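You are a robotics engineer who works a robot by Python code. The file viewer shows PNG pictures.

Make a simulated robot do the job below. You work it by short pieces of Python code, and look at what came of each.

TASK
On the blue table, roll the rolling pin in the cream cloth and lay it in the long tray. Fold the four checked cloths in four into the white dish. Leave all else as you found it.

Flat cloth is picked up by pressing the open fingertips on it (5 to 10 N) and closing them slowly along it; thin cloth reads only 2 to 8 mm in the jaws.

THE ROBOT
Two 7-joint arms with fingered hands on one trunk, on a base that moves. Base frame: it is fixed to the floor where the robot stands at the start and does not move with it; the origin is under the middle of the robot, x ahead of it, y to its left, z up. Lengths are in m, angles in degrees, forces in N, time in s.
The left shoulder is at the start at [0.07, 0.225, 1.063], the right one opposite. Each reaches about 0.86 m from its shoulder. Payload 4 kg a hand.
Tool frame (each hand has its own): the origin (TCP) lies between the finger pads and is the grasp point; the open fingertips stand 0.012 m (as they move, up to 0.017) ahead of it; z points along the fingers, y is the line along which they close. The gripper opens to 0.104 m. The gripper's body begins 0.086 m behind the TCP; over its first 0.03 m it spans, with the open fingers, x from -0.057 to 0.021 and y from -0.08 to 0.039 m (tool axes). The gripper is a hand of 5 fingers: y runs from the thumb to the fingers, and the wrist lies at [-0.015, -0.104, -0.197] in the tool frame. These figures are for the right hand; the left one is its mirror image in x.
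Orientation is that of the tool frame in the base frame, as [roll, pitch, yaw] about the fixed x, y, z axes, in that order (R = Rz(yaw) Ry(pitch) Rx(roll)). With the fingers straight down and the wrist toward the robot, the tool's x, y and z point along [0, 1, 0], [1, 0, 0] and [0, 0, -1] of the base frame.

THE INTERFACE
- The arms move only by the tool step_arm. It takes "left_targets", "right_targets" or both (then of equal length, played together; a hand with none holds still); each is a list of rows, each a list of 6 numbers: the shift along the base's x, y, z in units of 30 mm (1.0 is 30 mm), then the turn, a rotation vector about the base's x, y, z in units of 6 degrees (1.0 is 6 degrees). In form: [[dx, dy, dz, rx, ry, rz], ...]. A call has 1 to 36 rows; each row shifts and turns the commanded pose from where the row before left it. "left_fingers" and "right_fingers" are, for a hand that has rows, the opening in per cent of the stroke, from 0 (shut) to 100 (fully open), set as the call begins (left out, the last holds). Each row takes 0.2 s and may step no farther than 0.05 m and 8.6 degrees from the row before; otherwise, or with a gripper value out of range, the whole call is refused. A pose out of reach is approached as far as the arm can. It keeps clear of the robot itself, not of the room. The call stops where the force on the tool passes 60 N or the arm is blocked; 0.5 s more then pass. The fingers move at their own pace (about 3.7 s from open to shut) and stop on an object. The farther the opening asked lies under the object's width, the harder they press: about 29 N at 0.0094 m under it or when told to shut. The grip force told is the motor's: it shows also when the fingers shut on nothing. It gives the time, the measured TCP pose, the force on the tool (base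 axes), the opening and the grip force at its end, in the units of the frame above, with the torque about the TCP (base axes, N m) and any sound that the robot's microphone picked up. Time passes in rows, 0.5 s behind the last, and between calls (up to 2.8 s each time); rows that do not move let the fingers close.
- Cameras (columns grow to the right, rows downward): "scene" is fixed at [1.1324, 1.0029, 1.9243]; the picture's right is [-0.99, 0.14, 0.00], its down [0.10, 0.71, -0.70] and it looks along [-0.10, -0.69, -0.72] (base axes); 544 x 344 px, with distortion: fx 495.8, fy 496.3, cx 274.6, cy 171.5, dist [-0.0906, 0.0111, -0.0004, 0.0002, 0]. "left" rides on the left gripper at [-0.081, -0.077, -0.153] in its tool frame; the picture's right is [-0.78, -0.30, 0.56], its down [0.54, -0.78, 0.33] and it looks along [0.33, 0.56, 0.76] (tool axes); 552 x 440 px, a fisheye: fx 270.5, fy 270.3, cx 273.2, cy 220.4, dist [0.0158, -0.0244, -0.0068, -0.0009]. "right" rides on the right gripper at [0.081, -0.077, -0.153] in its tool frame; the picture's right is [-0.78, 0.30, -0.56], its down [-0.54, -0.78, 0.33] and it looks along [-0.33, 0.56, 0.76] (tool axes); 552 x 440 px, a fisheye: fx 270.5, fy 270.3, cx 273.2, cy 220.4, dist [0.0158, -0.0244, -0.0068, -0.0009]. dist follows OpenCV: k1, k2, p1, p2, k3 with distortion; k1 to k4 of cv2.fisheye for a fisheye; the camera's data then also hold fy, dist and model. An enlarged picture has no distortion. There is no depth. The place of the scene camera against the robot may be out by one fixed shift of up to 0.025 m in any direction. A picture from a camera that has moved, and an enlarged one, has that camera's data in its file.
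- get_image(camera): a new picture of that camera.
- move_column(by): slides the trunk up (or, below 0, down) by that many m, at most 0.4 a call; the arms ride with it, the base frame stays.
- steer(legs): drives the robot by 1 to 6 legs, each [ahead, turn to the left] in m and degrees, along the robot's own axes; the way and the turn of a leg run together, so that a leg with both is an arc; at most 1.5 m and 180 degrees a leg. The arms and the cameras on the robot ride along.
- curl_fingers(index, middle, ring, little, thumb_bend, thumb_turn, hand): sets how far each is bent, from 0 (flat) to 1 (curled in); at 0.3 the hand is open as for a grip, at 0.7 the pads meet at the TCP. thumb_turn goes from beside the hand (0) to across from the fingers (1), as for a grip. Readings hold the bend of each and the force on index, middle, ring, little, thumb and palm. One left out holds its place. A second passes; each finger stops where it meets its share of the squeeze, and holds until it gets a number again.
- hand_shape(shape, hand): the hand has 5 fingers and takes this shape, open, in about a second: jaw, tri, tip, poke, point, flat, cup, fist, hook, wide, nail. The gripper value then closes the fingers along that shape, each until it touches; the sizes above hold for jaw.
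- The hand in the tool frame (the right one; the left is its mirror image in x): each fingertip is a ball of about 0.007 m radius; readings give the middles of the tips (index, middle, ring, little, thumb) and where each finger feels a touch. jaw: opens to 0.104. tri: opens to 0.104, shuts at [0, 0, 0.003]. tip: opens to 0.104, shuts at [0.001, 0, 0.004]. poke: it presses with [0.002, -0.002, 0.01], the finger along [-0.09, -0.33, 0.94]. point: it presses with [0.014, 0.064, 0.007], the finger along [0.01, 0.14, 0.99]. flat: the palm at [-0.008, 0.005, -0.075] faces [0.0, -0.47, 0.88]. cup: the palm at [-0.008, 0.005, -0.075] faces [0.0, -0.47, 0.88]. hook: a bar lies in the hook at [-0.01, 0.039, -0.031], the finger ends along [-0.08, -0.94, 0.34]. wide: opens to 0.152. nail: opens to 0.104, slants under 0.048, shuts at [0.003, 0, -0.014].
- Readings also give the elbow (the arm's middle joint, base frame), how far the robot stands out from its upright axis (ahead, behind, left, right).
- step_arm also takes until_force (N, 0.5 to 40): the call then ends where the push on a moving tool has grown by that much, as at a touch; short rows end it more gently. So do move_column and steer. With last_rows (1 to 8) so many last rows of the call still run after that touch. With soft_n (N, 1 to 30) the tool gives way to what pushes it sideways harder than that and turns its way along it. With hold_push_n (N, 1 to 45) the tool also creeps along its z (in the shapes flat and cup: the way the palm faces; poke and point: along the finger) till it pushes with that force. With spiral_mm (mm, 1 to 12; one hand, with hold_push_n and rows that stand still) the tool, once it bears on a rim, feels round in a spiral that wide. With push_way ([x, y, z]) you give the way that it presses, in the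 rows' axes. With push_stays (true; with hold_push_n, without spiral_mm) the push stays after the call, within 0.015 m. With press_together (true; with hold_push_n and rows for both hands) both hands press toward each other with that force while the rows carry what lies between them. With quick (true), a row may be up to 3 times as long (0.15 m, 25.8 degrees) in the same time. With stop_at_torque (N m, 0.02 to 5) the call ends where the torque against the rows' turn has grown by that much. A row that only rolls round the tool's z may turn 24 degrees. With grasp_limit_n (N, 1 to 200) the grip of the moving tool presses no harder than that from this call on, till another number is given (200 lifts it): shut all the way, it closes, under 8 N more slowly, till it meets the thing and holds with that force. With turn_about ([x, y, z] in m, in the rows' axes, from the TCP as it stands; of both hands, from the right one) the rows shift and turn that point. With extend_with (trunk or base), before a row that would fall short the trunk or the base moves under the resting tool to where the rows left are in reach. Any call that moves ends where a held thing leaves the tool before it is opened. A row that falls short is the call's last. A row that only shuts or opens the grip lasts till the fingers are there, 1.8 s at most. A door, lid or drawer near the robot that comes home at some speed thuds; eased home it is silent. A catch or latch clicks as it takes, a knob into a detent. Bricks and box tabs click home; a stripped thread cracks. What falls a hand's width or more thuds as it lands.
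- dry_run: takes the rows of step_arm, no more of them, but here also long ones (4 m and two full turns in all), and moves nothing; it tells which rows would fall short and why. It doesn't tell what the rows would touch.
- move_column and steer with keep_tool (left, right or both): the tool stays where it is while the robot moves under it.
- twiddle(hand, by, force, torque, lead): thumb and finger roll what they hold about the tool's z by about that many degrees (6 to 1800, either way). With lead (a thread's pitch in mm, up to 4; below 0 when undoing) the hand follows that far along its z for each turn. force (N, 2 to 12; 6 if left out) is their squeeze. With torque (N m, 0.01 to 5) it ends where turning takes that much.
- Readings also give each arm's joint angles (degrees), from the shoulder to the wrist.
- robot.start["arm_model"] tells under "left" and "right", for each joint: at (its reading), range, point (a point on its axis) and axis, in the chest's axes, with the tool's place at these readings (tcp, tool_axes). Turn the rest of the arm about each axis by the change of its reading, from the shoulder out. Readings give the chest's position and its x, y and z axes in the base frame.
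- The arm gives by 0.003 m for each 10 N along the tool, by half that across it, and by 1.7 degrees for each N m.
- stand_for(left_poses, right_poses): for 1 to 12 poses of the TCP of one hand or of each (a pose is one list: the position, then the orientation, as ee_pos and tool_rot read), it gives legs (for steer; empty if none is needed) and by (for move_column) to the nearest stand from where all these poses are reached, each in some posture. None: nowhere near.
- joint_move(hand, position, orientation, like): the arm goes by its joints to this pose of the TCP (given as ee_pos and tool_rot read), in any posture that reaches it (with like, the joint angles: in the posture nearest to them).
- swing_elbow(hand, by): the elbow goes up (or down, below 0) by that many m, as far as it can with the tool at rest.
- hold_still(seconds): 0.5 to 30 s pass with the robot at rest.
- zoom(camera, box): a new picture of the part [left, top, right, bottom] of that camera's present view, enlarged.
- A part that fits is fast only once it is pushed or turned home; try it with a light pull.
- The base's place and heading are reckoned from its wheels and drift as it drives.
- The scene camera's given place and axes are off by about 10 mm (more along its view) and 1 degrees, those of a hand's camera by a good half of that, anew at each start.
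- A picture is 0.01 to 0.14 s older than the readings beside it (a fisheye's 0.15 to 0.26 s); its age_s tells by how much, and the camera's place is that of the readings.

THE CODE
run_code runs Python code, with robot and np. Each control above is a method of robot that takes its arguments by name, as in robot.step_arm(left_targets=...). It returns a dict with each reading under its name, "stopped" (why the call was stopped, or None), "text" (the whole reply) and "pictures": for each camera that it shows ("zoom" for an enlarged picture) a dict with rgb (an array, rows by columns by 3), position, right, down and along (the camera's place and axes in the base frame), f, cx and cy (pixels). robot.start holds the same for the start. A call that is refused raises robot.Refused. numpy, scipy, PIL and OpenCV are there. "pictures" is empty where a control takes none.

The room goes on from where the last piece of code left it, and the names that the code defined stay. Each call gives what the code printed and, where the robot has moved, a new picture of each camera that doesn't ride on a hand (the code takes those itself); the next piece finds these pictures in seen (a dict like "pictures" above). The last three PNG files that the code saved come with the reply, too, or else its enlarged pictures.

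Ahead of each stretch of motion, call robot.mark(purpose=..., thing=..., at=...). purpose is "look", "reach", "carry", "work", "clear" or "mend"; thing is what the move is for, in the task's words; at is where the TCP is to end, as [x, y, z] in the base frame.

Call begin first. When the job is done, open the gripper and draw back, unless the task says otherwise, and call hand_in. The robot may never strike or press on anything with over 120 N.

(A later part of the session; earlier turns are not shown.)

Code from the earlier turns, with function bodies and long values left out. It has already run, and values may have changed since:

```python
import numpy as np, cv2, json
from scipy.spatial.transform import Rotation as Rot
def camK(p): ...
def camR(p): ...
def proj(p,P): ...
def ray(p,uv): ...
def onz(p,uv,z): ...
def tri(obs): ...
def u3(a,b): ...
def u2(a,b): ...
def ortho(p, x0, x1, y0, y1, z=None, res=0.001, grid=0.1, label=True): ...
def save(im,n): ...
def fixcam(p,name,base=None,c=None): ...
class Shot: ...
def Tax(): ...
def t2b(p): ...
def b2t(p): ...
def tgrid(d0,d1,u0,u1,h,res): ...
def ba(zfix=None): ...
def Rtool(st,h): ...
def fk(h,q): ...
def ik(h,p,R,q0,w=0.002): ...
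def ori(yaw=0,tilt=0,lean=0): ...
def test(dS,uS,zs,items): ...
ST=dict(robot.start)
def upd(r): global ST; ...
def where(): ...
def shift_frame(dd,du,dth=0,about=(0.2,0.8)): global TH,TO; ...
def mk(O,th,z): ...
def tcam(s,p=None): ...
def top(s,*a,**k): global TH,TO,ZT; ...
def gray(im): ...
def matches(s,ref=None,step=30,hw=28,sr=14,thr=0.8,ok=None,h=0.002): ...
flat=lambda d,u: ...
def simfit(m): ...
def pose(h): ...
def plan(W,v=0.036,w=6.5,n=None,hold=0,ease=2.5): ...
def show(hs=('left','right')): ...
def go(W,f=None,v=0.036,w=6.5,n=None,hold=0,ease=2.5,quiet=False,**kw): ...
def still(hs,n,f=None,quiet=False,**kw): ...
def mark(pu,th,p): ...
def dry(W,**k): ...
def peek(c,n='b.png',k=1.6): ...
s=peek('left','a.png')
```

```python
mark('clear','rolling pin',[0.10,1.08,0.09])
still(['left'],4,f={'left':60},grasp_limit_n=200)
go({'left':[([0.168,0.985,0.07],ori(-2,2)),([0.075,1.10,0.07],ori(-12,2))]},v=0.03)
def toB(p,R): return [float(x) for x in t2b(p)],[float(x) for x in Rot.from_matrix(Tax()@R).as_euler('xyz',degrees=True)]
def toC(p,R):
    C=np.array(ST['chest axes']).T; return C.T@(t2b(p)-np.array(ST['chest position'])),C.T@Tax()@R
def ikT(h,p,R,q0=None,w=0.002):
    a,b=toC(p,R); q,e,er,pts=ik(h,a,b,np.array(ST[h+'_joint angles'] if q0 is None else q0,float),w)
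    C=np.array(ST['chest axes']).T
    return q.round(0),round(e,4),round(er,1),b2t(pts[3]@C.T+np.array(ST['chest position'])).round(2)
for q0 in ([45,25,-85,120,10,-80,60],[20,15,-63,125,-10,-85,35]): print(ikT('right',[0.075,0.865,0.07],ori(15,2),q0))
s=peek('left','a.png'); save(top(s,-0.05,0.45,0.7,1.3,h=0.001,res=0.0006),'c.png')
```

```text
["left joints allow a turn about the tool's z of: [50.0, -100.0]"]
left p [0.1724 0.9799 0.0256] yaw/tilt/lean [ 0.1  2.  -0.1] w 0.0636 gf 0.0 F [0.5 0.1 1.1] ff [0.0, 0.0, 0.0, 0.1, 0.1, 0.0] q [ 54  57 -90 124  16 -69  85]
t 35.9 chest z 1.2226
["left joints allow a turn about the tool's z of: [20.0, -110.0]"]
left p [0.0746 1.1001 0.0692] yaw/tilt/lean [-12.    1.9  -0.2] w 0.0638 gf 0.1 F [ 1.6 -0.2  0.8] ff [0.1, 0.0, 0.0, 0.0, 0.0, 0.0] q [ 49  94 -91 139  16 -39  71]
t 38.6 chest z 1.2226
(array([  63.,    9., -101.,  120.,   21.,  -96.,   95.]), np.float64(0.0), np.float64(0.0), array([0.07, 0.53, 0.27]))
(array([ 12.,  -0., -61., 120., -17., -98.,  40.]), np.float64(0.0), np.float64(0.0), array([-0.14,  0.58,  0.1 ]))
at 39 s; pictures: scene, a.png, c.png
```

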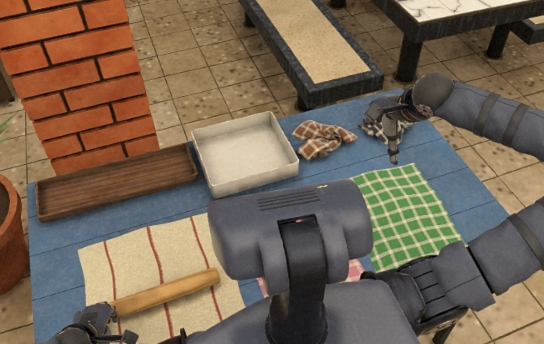

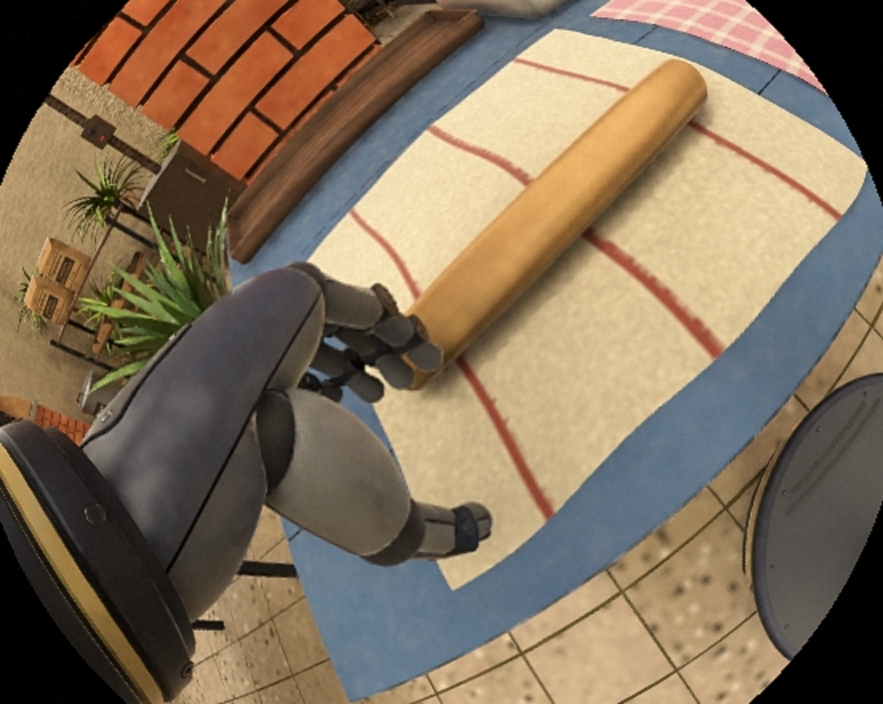

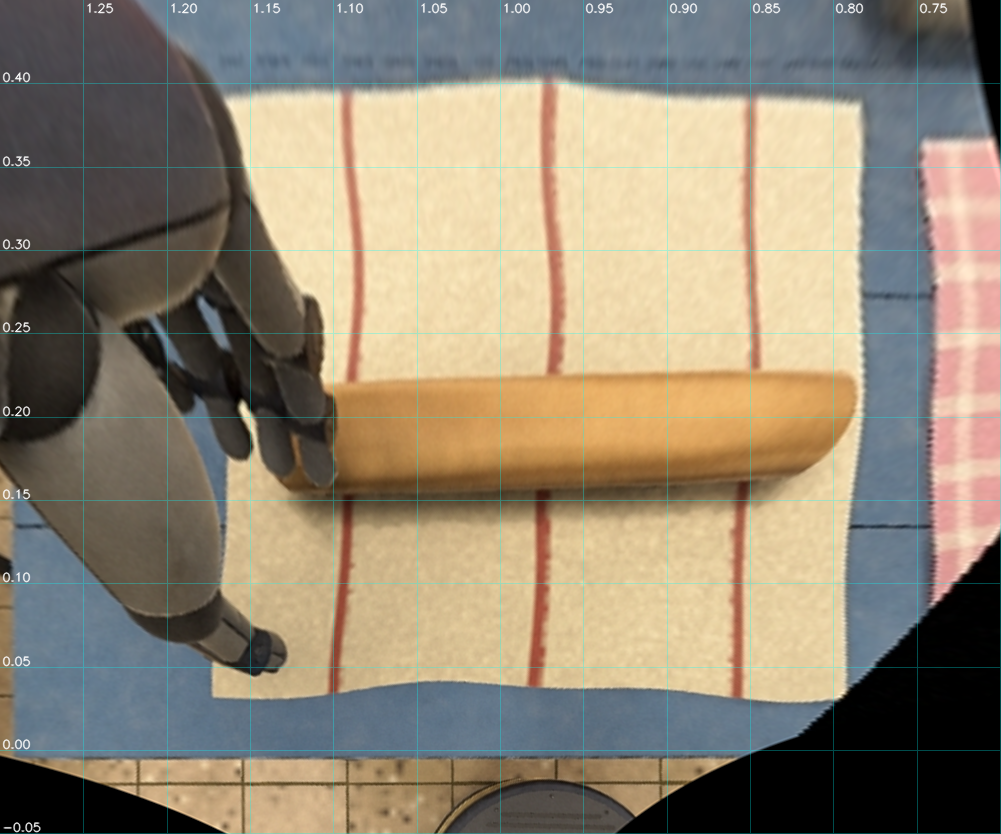

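```python
mark('reach','cream cloth',[0.062,0.865,0.012])
p,o=toB([0.085,0.85,0.12],ori(14,2))
r=upd(robot.joint_move(hand='right',position=p,orientation=o,like=[52,18,-90,122,15,-95,82]))
show()
s=peek('right','a.png')
dry({'right':[([0.062,0.865,0.01],ori(14,2)),([0.12,0.865,0.1],ori(14,0)),([0.23,0.87,0.05],ori(14,0)),([0.12,0.87,0.08],ori(10,28)),([0.08,0.87,0.0],ori(10,28)),([0.45,0.87,0.0],ori(10,28))],
     'left':[([0.062,1.10,0.01],ori(-12,2)),([0.12,1.10,0.1],ori(-12,0)),([0.23,1.10,0.05],ori(-12,0)),([0.12,1.10,0.08],ori(-10,28)),([0.08,1.10,0.0],ori(-10,28)),([0.45,1.10,0.0],ori(-10,28))]})
```

```text
left p [0.0748 1.1003 0.0692] yaw/tilt/lean [-12.    1.9  -0.2] w 0.0638 gf 0.1 F [ 0.4 -0.6  0.2] ff [0.0, 0.1, 0.0, 0.0, 0.0, 0.1] q [ 49  94 -91 139  16 -39  70]
right p [0.085  0.8506 0.1204] yaw/tilt/lean [13.9  1.8  0. ] w 0.1037 gf 0.0 F [ 0.8 -2.3 -1.2] ff [0.1, 0.0, 0.0, 0.0, 0.0, 0.1] q [  55   11  -85  125   20 -105   82]
t 42.8 chest z 1.2219
every row is in reach
at 43 s; pictures: scene, a.png
```

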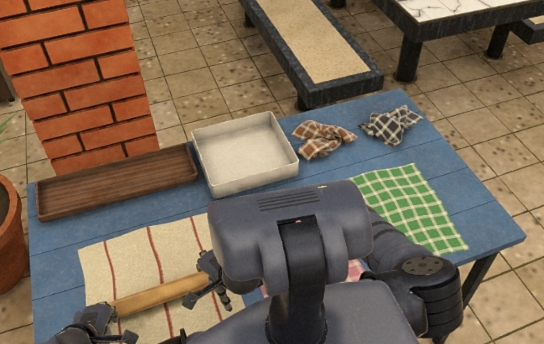

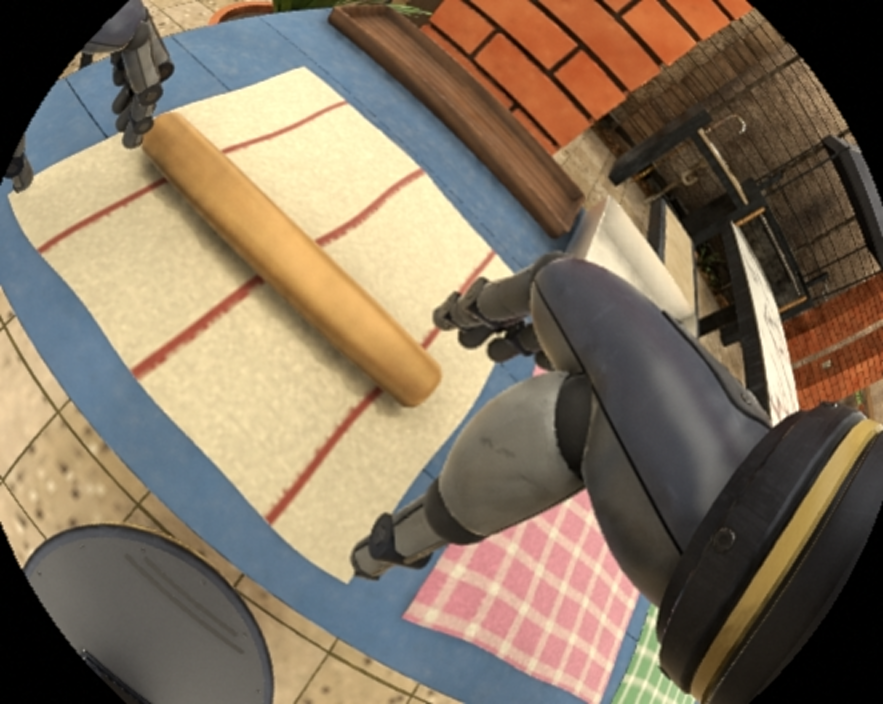

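```python
go({'right':[([0.067,0.862,0.05],ori(14,2)),([0.065,0.865,0.02],ori(14,2))],'left':[([0.067,1.10,0.04],ori(-12,2)),([0.066,1.10,0.02],ori(-12,2))]},f={'left':30,'right':30},v=0.014)
print(ST['left_fingertips'],ST['right_fingertips'])
r=still(['left','right'],8,hold_push_n=6)
print(ST['left_fingertips'],ST['right_fingertips'])
peek('left','a.png'); peek('right','b.png')
```

```text
["left joints allow a turn about the tool's z of: [20.0, -110.0]", "right joints allow a turn about the tool's z of: [30.0, -80.0]"]
right p [0.0648 0.8643 0.0191] yaw/tilt/lean [13.9  2.3  0.1] w 0.0315 gf 0.0 F [ 0.  -1.6  0.4] ff [0.0, 0.1, 0.0, 0.1, 0.0, 0.1] q [ 47  11 -97 116   6 -95  86]
left p [0.0662 1.1003 0.0195] yaw/tilt/lean [-12.    2.    0.4] w 0.0298 gf 0.1 F [-0.  -0.7  1.5] ff [0.0, 0.0, 0.2, 0.0, 0.0, 0.1] q [ 44  88 -96 134   0 -38  82]
t 45.3 chest z 1.2227
[[-0.006, 0.0226, 0.0048], [0.0108, 0.0222, 0.0042], [0.0267, 0.0235, 0.0012], [0.044, 0.0259, -0.0127], [0.0, -0.0227, 0.0025]] [[0.0058, 0.0229, 0.0043], [-0.0111, 0.0222, 0.0039], [-0.0273, 0.023, -0.0002], [-0.0432, 0.0263, -0.0118], [-0.0001, -0.0233, 0.0028]]
["left joints allow a turn about the tool's z of: [20.0, -110.0]", "right joints allow a turn about the tool's z of: [30.0, -80.0]"]
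left p [0.0661 1.1    0.0126] yaw/tilt/lean [-12.    2.    0.4] w 0.0298 gf 0.1 F [-0.3  0.1  1.4] ff [0.1, 0.0, 0.1, 0.0, 0.1, 0.0] q [ 44  88 -96 132  -2 -38  83]
right p [0.0653 0.8656 0.0068] yaw/tilt/lean [13.9  2.2  0.2] w 0.0315 gf 0.1 F [ 0.4 -0.9  7.1] ff [0.0, 0.0, 0.1, 0.0, 3.3, 0.0] q [ 46  11 -97 114   5 -93  86]
t 47.3 chest z 1.2227
[[-0.006, 0.0226, 0.0048], [0.0108, 0.0222, 0.0042], [0.0267, 0.0235, 0.0012], [0.044, 0.0259, -0.0127], [0.0, -0.0227, 0.0025]] [[0.0058, 0.0229, 0.0043], [-0.0111, 0.0222, 0.0039], [-0.0273, 0.023, -0.0002], [-0.0432, 0.0263, -0.0118], [-0.0001, -0.0233, 0.0028]]
at 47 s; pictures: scene, a.png, b.png
```

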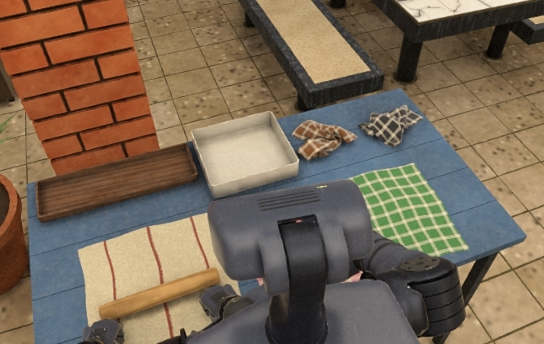

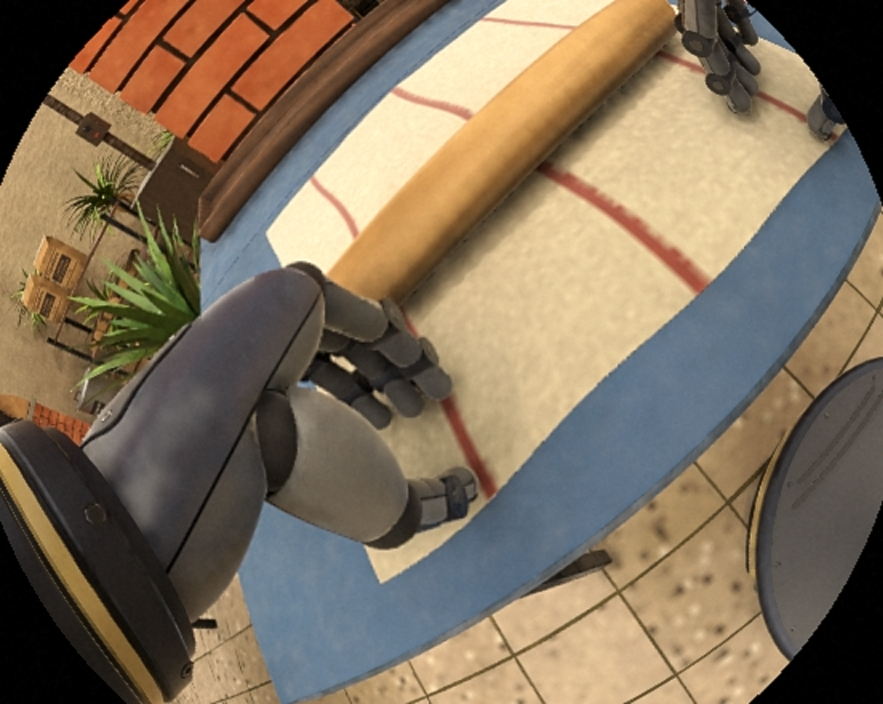

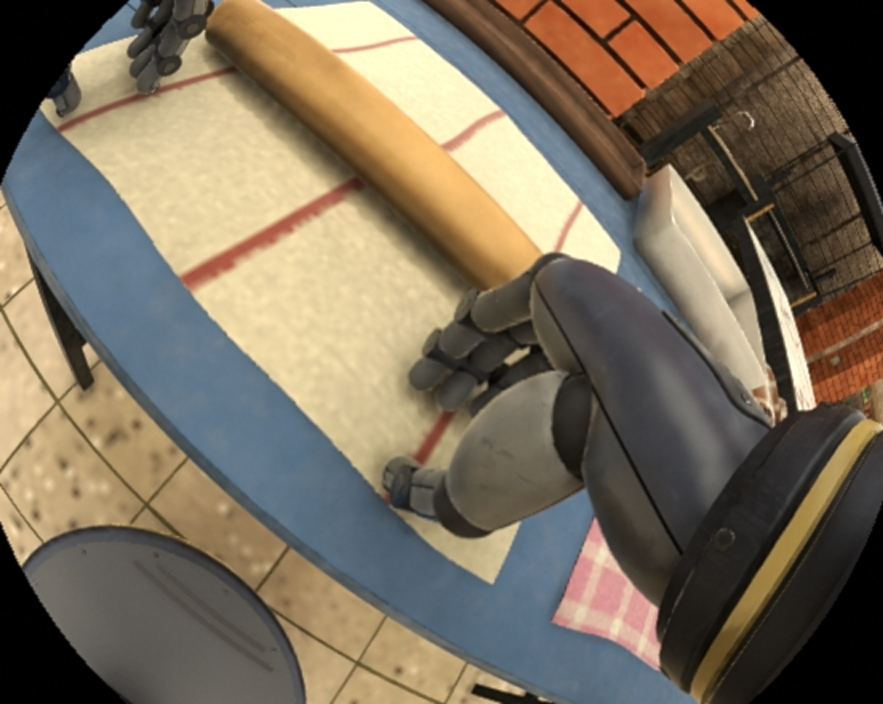

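```python
pl,_=pose('left'); pr,_=pose('right')
go({'left':[(pl-[0,0,0.005],ori(-12,0))],'right':[(pr,ori(14,0))]},n=3,hold=4,hold_push_n=6)
r=still(['left','right'],10,f={'left':0,'right':0},hold_push_n=6)
print(ST['left_fingertips'],ST['right_fingertips'])
peek('left','a.png'); peek('right','b.png')
```

```text
["left joints allow a turn about the tool's z of: [20.0, -110.0]", "right joints allow a turn about the tool's z of: [30.0, -80.0]"]
left p [0.0667 1.1    0.0074] yaw/tilt/lean [-11.9   0.3  -0.1] w 0.0308 gf 0.2 F [-1.   0.5  5.4] ff [0.1, 0.0, 0.0, 0.0, 0.4, 0.0] q [ 44  87 -96 131   3 -38  80]
right p [0.0659 0.8652 0.0059] yaw/tilt/lean [14.   0.1  0.2] w 0.0323 gf 0.1 F [ 0.5 -1.6  5.1] ff [0.1, 0.0, 0.0, 0.0, 1.4, 0.0] q [ 46  11 -96 114   8 -92  85]
t 49.0 chest z 1.2227
["left joints allow a turn about the tool's z of: [20.0, -110.0]", "right joints allow a turn about the tool's z of: [30.0, -80.0]"]
left p [0.0665 1.0994 0.0078] yaw/tilt/lean [-12.    0.4  -0.1] w 0.0 gf 28.7 F [-0.9  0.2  6.2] ff [0.1, 0.0, 0.0, 0.0, 0.0, 0.1] q [ 44  87 -96 131   2 -38  80]
right p [0.0655 0.8661 0.007 ] yaw/tilt/lean [14.1  0.1  0.1] w 0.0 gf 29.2 F [-2.1 -0.6  7.9] ff [0.1, 0.2, 0.0, 0.1, 0.1, 0.0] q [ 46  11 -96 114   8 -93  85]
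t 53.0 chest z 1.2227
[[-0.0074, 0.0107, 0.0048], [0.0092, -0.0098, -0.0021], [0.0261, -0.0014, 0.0014], [0.043, 0.001, -0.0118], [-0.0031, -0.0035, 0.0037]] [[0.0079, 0.0033, 0.0051], [-0.0112, 0.0018, 0.0056], [-0.0282, -0.0006, 0.0007], [-0.0431, 0.0016, -0.0118], [-0.0014, -0.0043, 0.0043]]
at 53 s; pictures: scene, a.png, b.png
```

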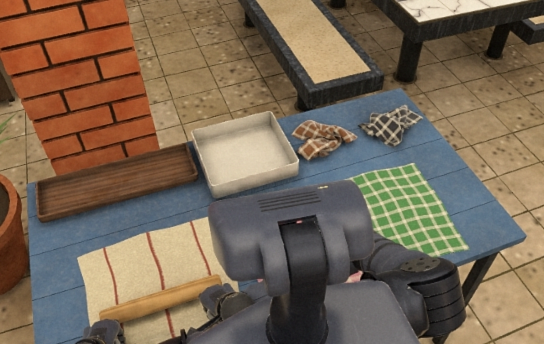

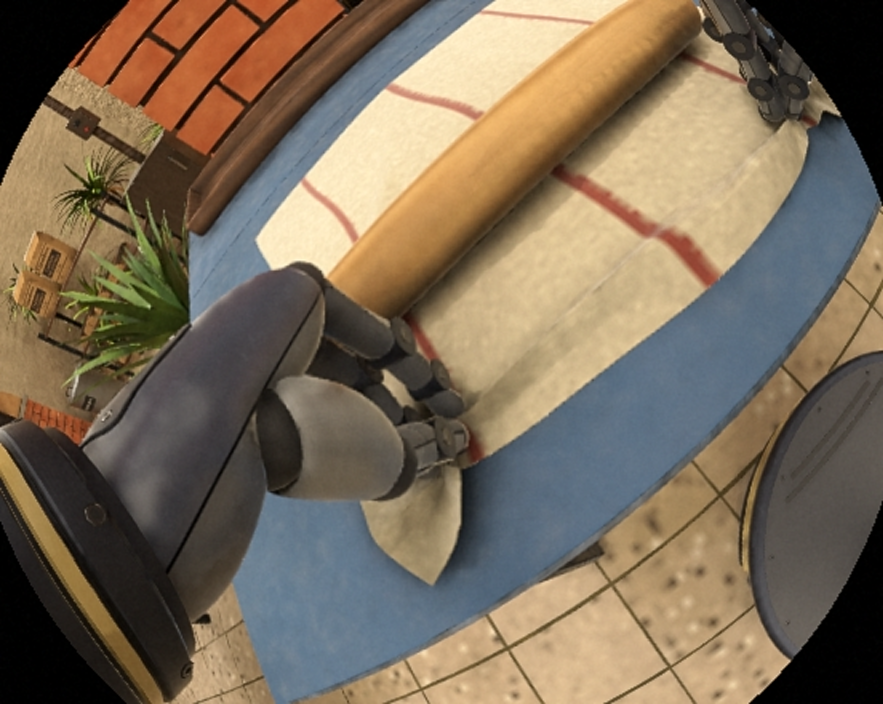

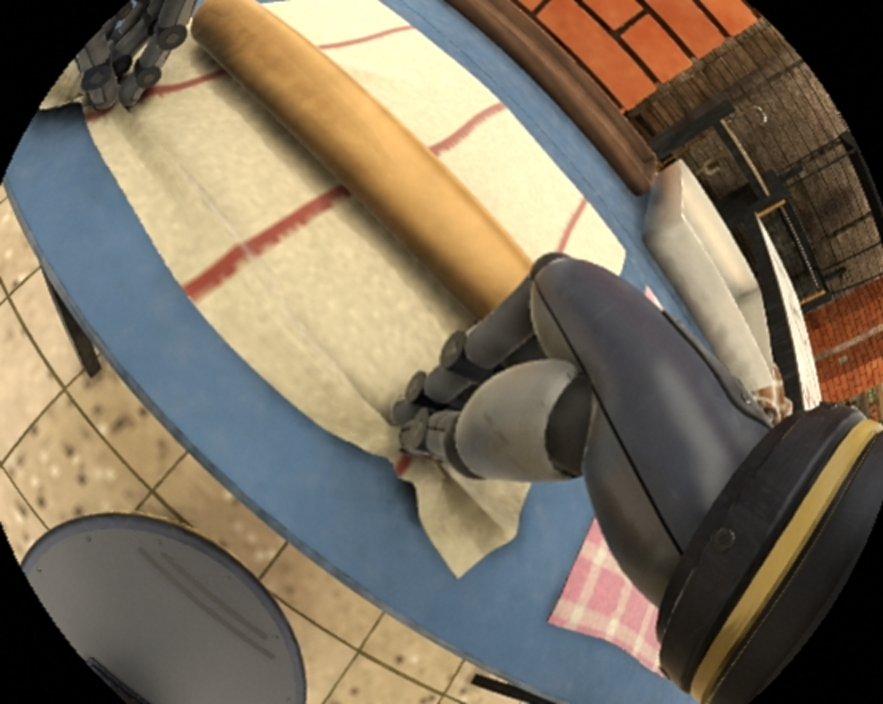

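```python
mark('work','cream cloth',[0.22,1.10,0.04])
go({'left':[([0.075,1.10,0.03],ori(-12,0)),([0.095,1.10,0.06],ori(-12,0))],'right':[([0.075,0.866,0.03],ori(14,0)),([0.095,0.866,0.06],ori(14,0))]},v=0.015)
print(ST['left_fingertips'],ST['right_fingertips'])
a=peek('left','a.png'); b=peek('right','b.png')
save(np.vstack([top(a,0.0,0.45,0.7,1.3,h=0.02,res=0.0008),top(b,0.0,0.45,0.7,1.3,h=0.02,res=0.0008)]),'c.png')
```

```text
["left joints allow a turn about the tool's z of: [20.0, -110.0]", "right joints allow a turn about the tool's z of: [80.0, -250.0]"]
left p [0.0946 1.0997 0.0571] yaw/tilt/lean [-12.   -0.5  -0.2] w 0.0 gf 29.4 F [-1.3 -1.9 -1.4] ff [0.0, 0.0, 0.1, 0.0, 0.0, 0.1] q [ 50  89 -89 134  23 -40  65]
right p [0.0944 0.8652 0.0554] yaw/tilt/lean [14.  -0.2 -0.1] w 0.0 gf 29.3 F [-0.1  1.8 -3.4] ff [0.0, 0.0, 0.1, 0.1, 0.0, 0.0] q [ 51  10 -90 116  15 -96  81]
t 54.7 chest z 1.2231
[[-0.0081, 0.0147, 0.0048], [0.0098, -0.0086, -0.0004], [0.0261, -0.0014, 0.0014], [0.043, 0.001, -0.0118], [-0.0014, 0.0052, -0.0007]] [[0.0075, 0.0035, 0.0039], [-0.0112, 0.0018, 0.0056], [-0.0282, -0.0006, 0.0007], [-0.0431, 0.0016, -0.0118], [-0.0016, -0.0041, 0.0032]]
at 55 s; pictures: scene, a.png, b.png, c.png
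```

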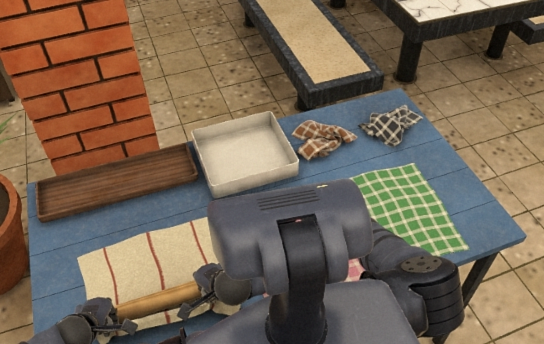

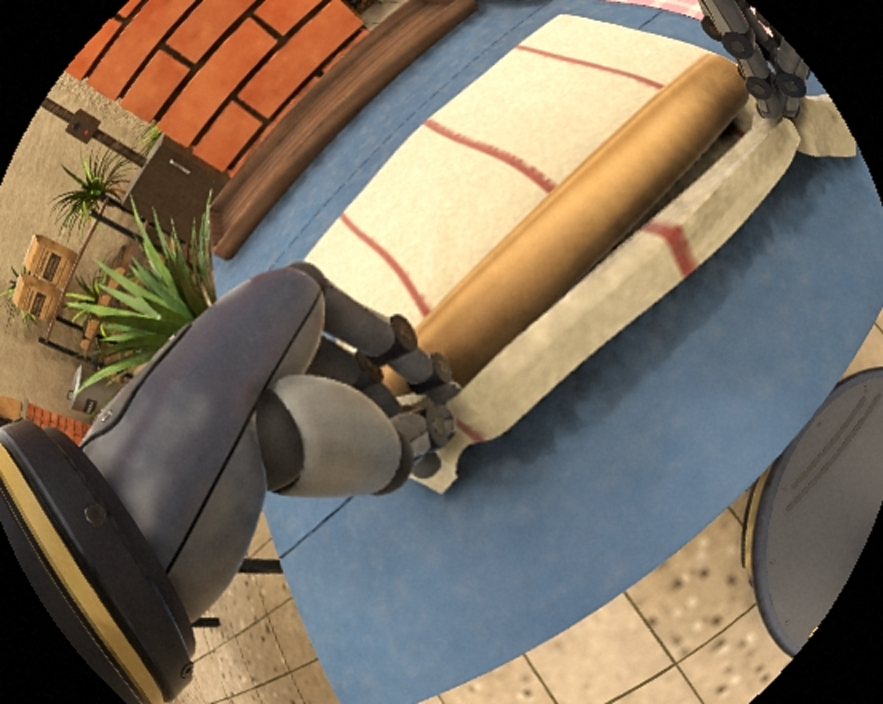

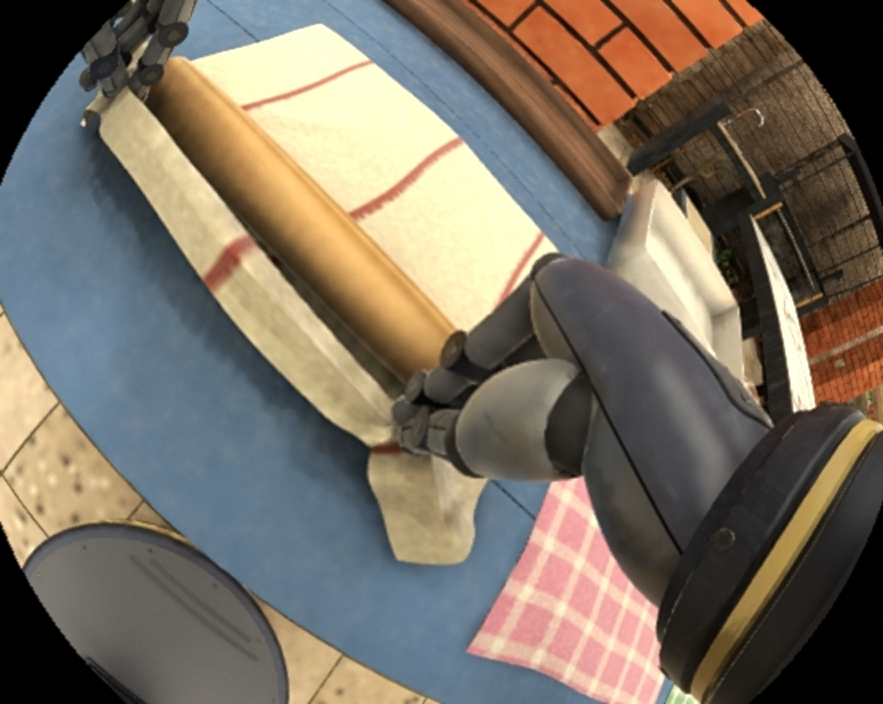

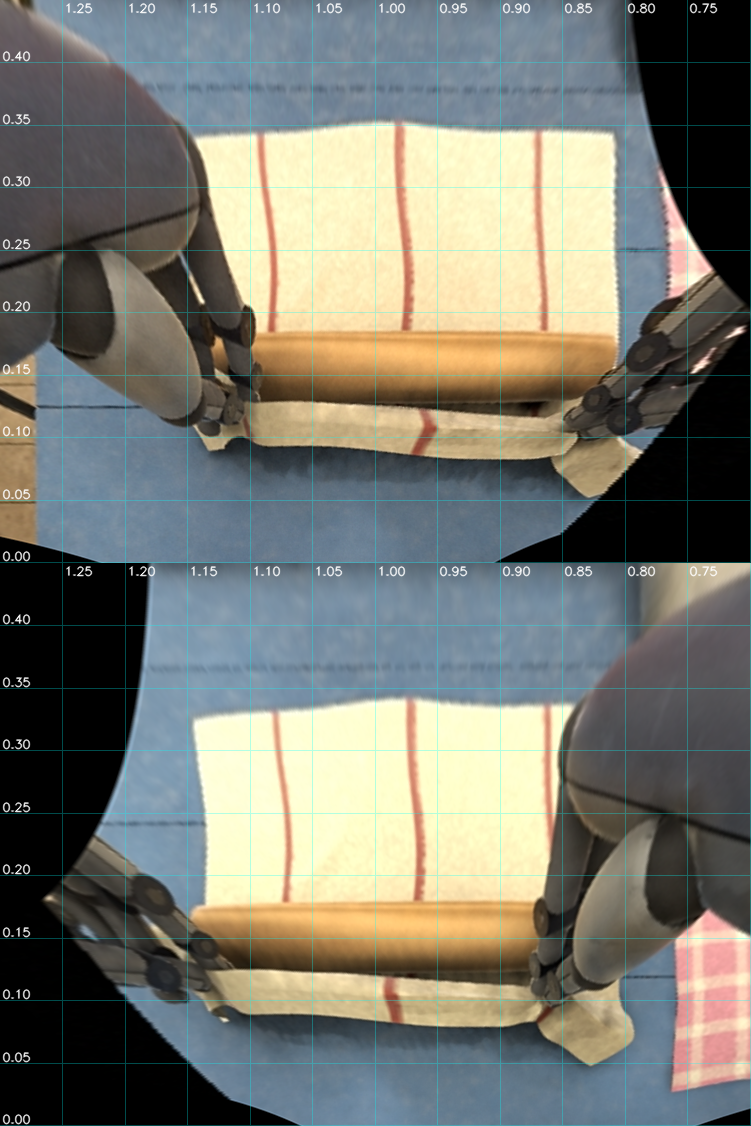

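```python
path=[(0.125,0.074,-3),(0.17,0.074,-12),(0.21,0.060,-20),(0.234,0.036,-25)]
W={'left':[([d,1.10,h],ori(-12,t)) for d,h,t in path],'right':[([d,0.865,h],ori(14,t)) for d,h,t in path]}
dry(W)
go(W,v=0.012)
a=peek('left','a.png'); b=peek('right','b.png')
save(np.vstack([top(a,0.0,0.45,0.7,1.3,h=0.02,res=0.0008),top(b,0.0,0.45,0.7,1.3,h=0.02,res=0.0008)]),'c.png')
```

```text
every row is in reach
["left joints allow a turn about the tool's z of: [100.0, -150.0]", "right joints allow a turn about the tool's z of: [50.0, -80.0]"]
left p [0.2344 1.0996 0.0368] yaw/tilt/lean [-12.4 -24.8  -0.2] w 0.0 gf 28.9 F [-0.5 -1.4  1.6] ff [0.1, 0.0, 0.0, 0.0, 0.0, 0.1] q [ 65  58 -83  93  71 -65  26]
right p [0.235  0.8653 0.0367] yaw/tilt/lean [ 14.1 -24.8  -0.2] w 0.0 gf 29.4 F [ 0.3  3.1 -1.7] ff [0.1, 0.1, 0.0, 0.0, 0.1, 0.1] q [ 60   0 -74  69  47 -85  49]
t 58.5 chest z 1.2231
at 59 s; pictures: scene, a.png, b.png, c.png
```

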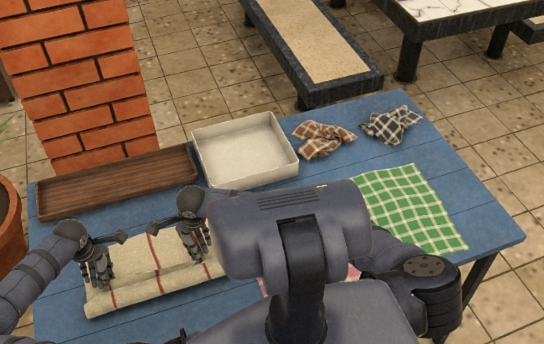

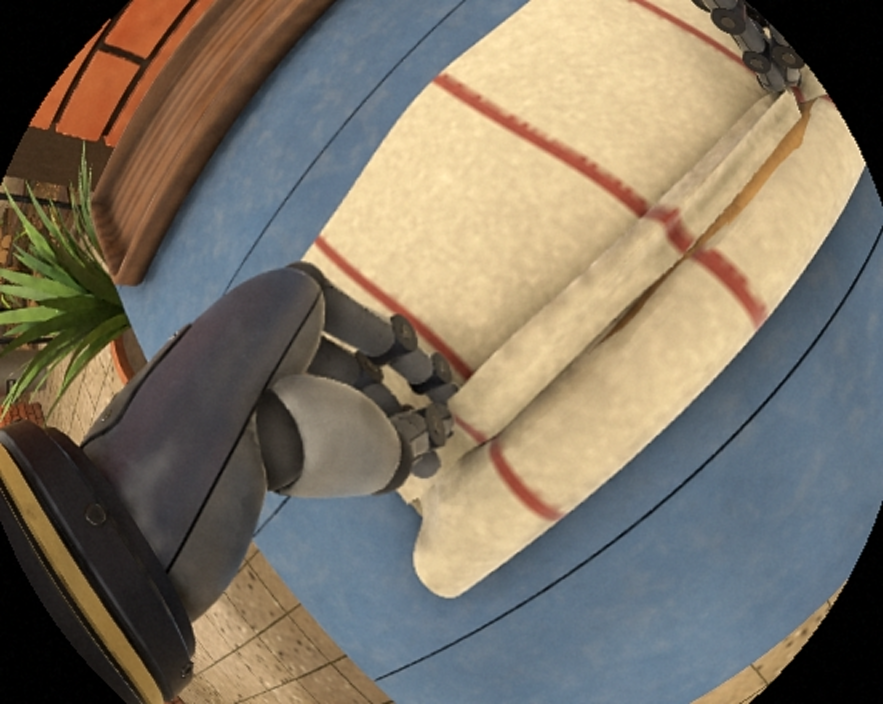

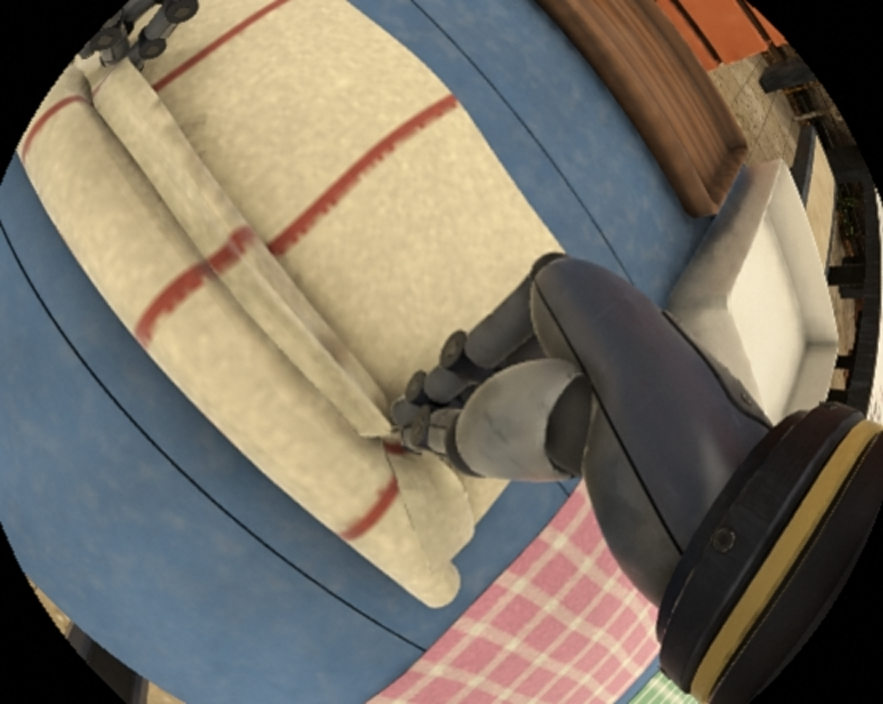

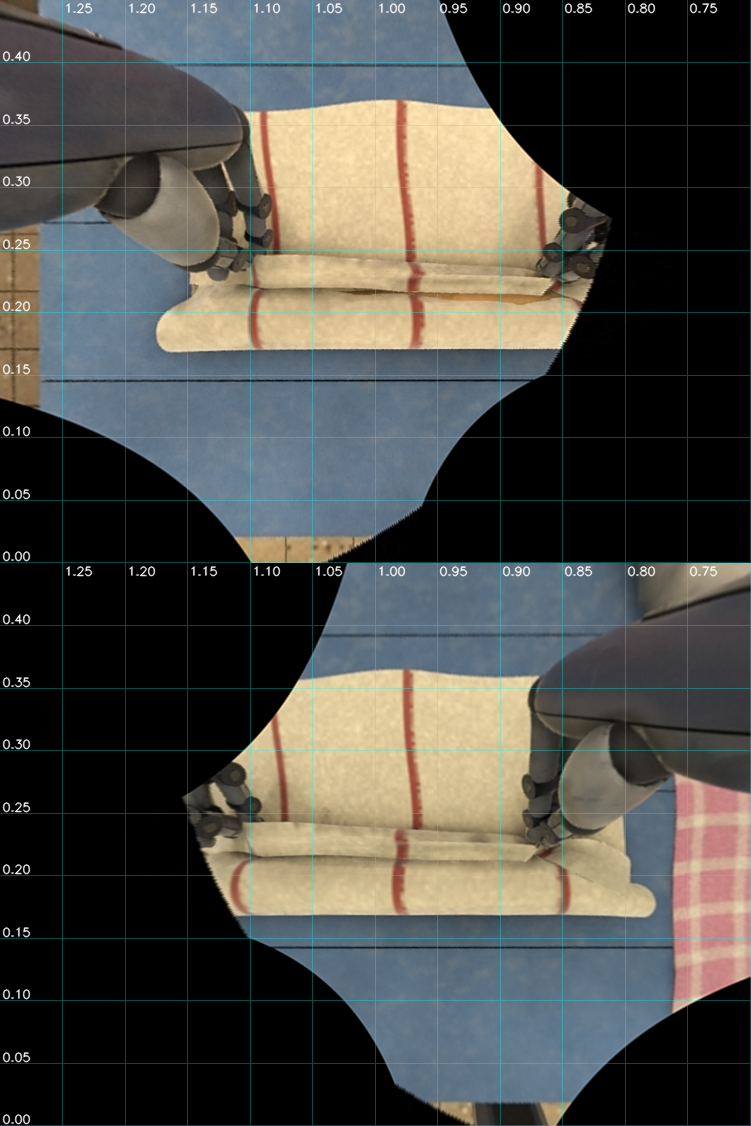

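```python
def both(path,ul=1.10,ur=0.865,yl=-12,yr=14): return {'left':[([d,ul,h],ori(yl,t)) for d,h,t in path],'right':[([d,ur,h],ori(yr,t)) for d,h,t in path]}
go(both([(0.238,0.022,-27)]),v=0.01,quiet=True)
mark('clear','cream cloth',[0.24,1.10,0.11])
go(both([(0.248,0.024,-27)]),n=5,f={'left':24,'right':24})
go(both([(0.262,0.06,-24),(0.24,0.11,-8)]),v=0.02)
a=peek('left','a.png'); b=peek('right','b.png')
save(np.vstack([top(a,0.0,0.45,0.7,1.3,h=0.02,res=0.0008),top(b,0.0,0.45,0.7,1.3,h=0.02,res=0.0008)]),'c.png')
```

```text
["left joints allow a turn about the tool's z of: [90.0, -140.0]", "right joints allow a turn about the tool's z of: [40.0, -70.0]"]
["left joints allow a turn about the tool's z of: [90.0, -140.0]", "right joints allow a turn about the tool's z of: [40.0, -70.0]"]
left p [0.248  1.1017 0.0237] yaw/tilt/lean [-11.7 -26.6   0.6] w 0.0256 gf 0.1 F [-1.8  1.   0.9] ff [0.1, 0.0, 0.1, 0.0, 0.0, 0.1] q [ 65  54 -84  87  71 -66  24]
right p [0.2468 0.864  0.0236] yaw/tilt/lean [ 13.7 -27.1  -0.1] w 0.0268 gf 0.1 F [ 1.1 -0.2 -3.3] ff [0.1, 0.0, 0.0, 0.0, 0.0, 0.0] q [ 63  -2 -79  62  54 -80  47]
t 62.0 chest z 1.2223
["left joints allow a turn about the tool's z of: [180.0, -150.0]", "right joints allow a turn about the tool's z of: [80.0, -120.0]"]
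left p [0.2401 1.0998 0.11  ] yaw/tilt/lean [-12.   -8.3  -0. ] w 0.0256 gf 0.0 F [ 0.9  0.4 -0.1] ff [0.1, 0.1, 0.1, 0.0, 0.1, 0.1] q [ 65  69 -78 109  62 -58  34]
right p [0.2399 0.8646 0.1097] yaw/tilt/lean [14.1 -7.8 -0.3] w 0.0268 gf 0.0 F [ 0.4 -1.5 -1.2] ff [0.0, 0.0, 0.0, 0.0, 0.0, 0.0] q [ 67   8 -80  91  41 -84  64]
t 64.1 chest z 1.2232
at 64 s; pictures: scene, a.png, b.png, c.png
```

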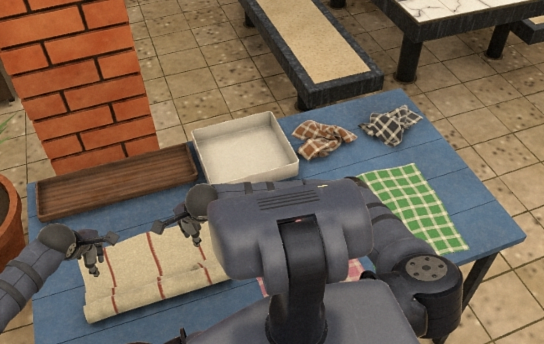

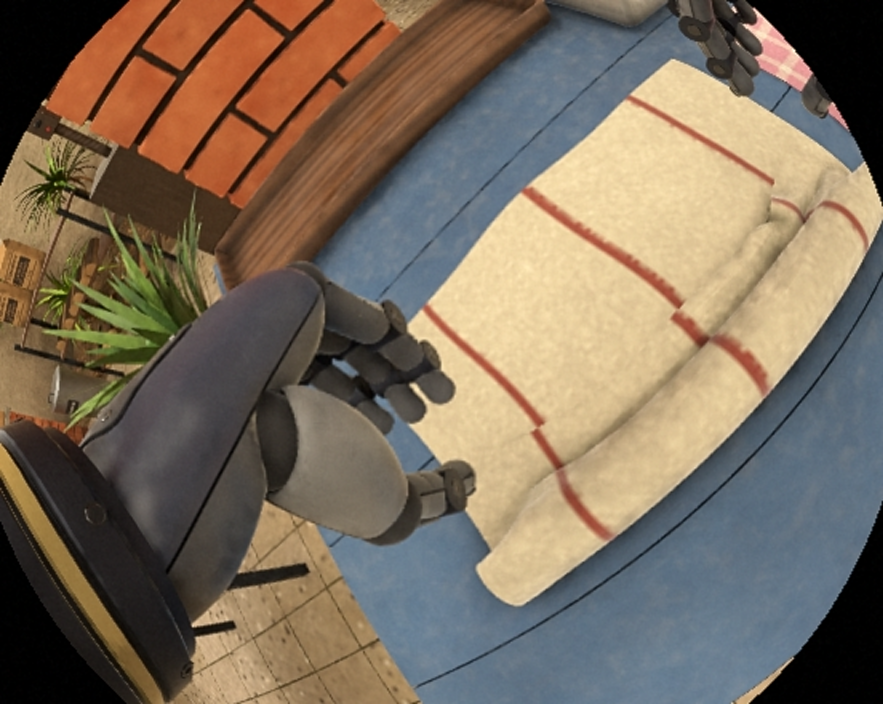

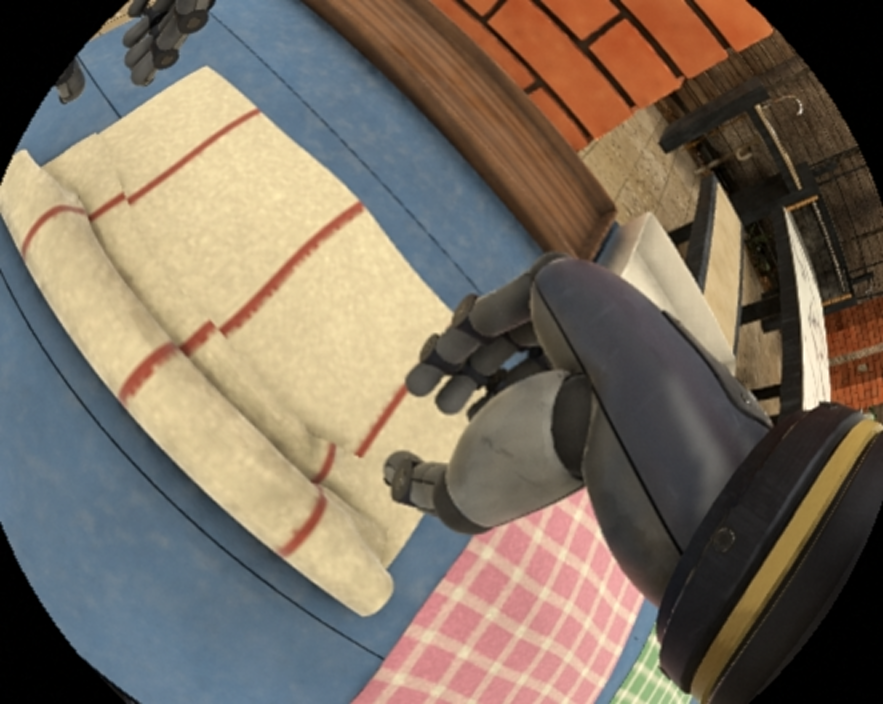

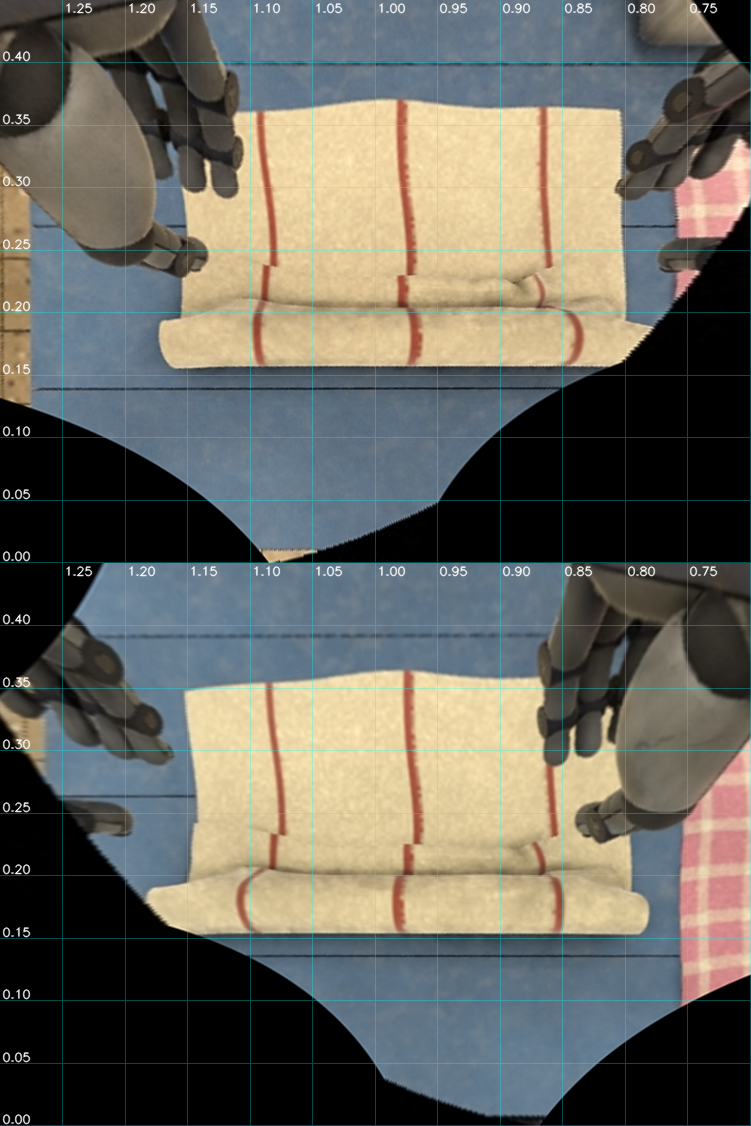

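```python
mark('reach','rolling pin in the cream cloth',[0.09,1.09,0.02])
upd(robot.hand_shape(shape='flat',hand='left')); r=upd(robot.hand_shape(shape='flat',hand='right'))
print(r['text'])
for h in('left','right'):
    print(h,np.array(ST[h+'_fingertips'])@ori(0,28).T, ori(0,28)@np.array([-0.008,0.005,-0.075]))
a=peek('left','a.png'); b=peek('right','b.png')
```

```text
time: 65.9
left_ee_pos: [1.4105, 0.3314, 0.9147]
left_tool_rot: [-171.6, 0.0, -1.7]
left_contact_force: [0.2, -0.5, -0.3]
left_moment: [0.0, 0.11, -0.02]
left_gripper_width: 0.096
left_grip_force: 0.1
left_shape: flat
left_bend: [0.0, 0.0, 0.0, 0.01, 0.32, 0.0]
left_finger forces: [0.1, 0.1, 0.0, 0.1, 0.0, 0.0]
left_fingertips: [[-0.0108, 0.0962, -0.0255], [0.0108, 0.1063, -0.0186], [0.032, 0.0987, -0.0242], [0.0553, 0.0751, -0.0369], [-0.0416, 0.0554, -0.0473]]
left_joint angles: [65.2, 69.3, -77.8, 108.8, 62.5, -57.7, 34.2]
left_elbow: [1.566, 0.68, 1.171]
right_ee_pos: [1.1791, 0.2896, 0.9147]
right_tool_rot: [-172.1, 0.3, 24.4]
right_contact_force: [-1.4, -0.9, -1.2]
right_moment: [0.02, -0.34, 0.05]
right_gripper_width: 0.096
right_grip_force: 0.1
right_shape: flat
right_bend: [0.02, 0.03, 0.03, 0.1, 0.34, 0.2]
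right_finger forces: [0.0, 0.1, 0.0, 0.0, 0.0, 0.0]
right_fingertips: [[0.0116, 0.094, -0.0217], [-0.0107, 0.1013, -0.0144], [-0.033, 0.0951, -0.0198], [-0.0533, 0.0709, -0.0303], [0.0434, 0.0545, -0.0448]]
right_joint angles: [67.0, 7.8, -79.9, 90.5, 40.9, -83.7, 63.8]
right_elbow: [0.827, 0.381, 1.098]
trunk travel left (down, up): [-0.718, 0.222]
robot x, y, heading: [1.0125, 0.7891, -81.0]
stands out: [0.63, 0.27, 0.6, 0.31]
chest position: [1.0153, 0.7897, 1.2232]
chest axes: [[0.1559, -0.9878, -0.0002], [0.9878, 0.1559, -0.0002], [0.0002, -0.0002, 1.0]]
left [[ 0.073  -0.0108  0.0677]
 [ 0.0851  0.0108  0.0663]
 [ 0.0758  0.032   0.0677]
 [ 0.049   0.0553  0.0678]
 [ 0.0267 -0.0416  0.0678]] [-0.0308 -0.008   0.0686]
right [[ 0.0728  0.0116  0.0633]
 [ 0.0827 -0.0107  0.0603]
 [ 0.0747 -0.033   0.0621]
 [ 0.0484 -0.0533  0.06  ]
 [ 0.0271  0.0434  0.0651]] [-0.0308 -0.008   0.0686]
at 66 s; pictures: scene, a.png, b.png
```

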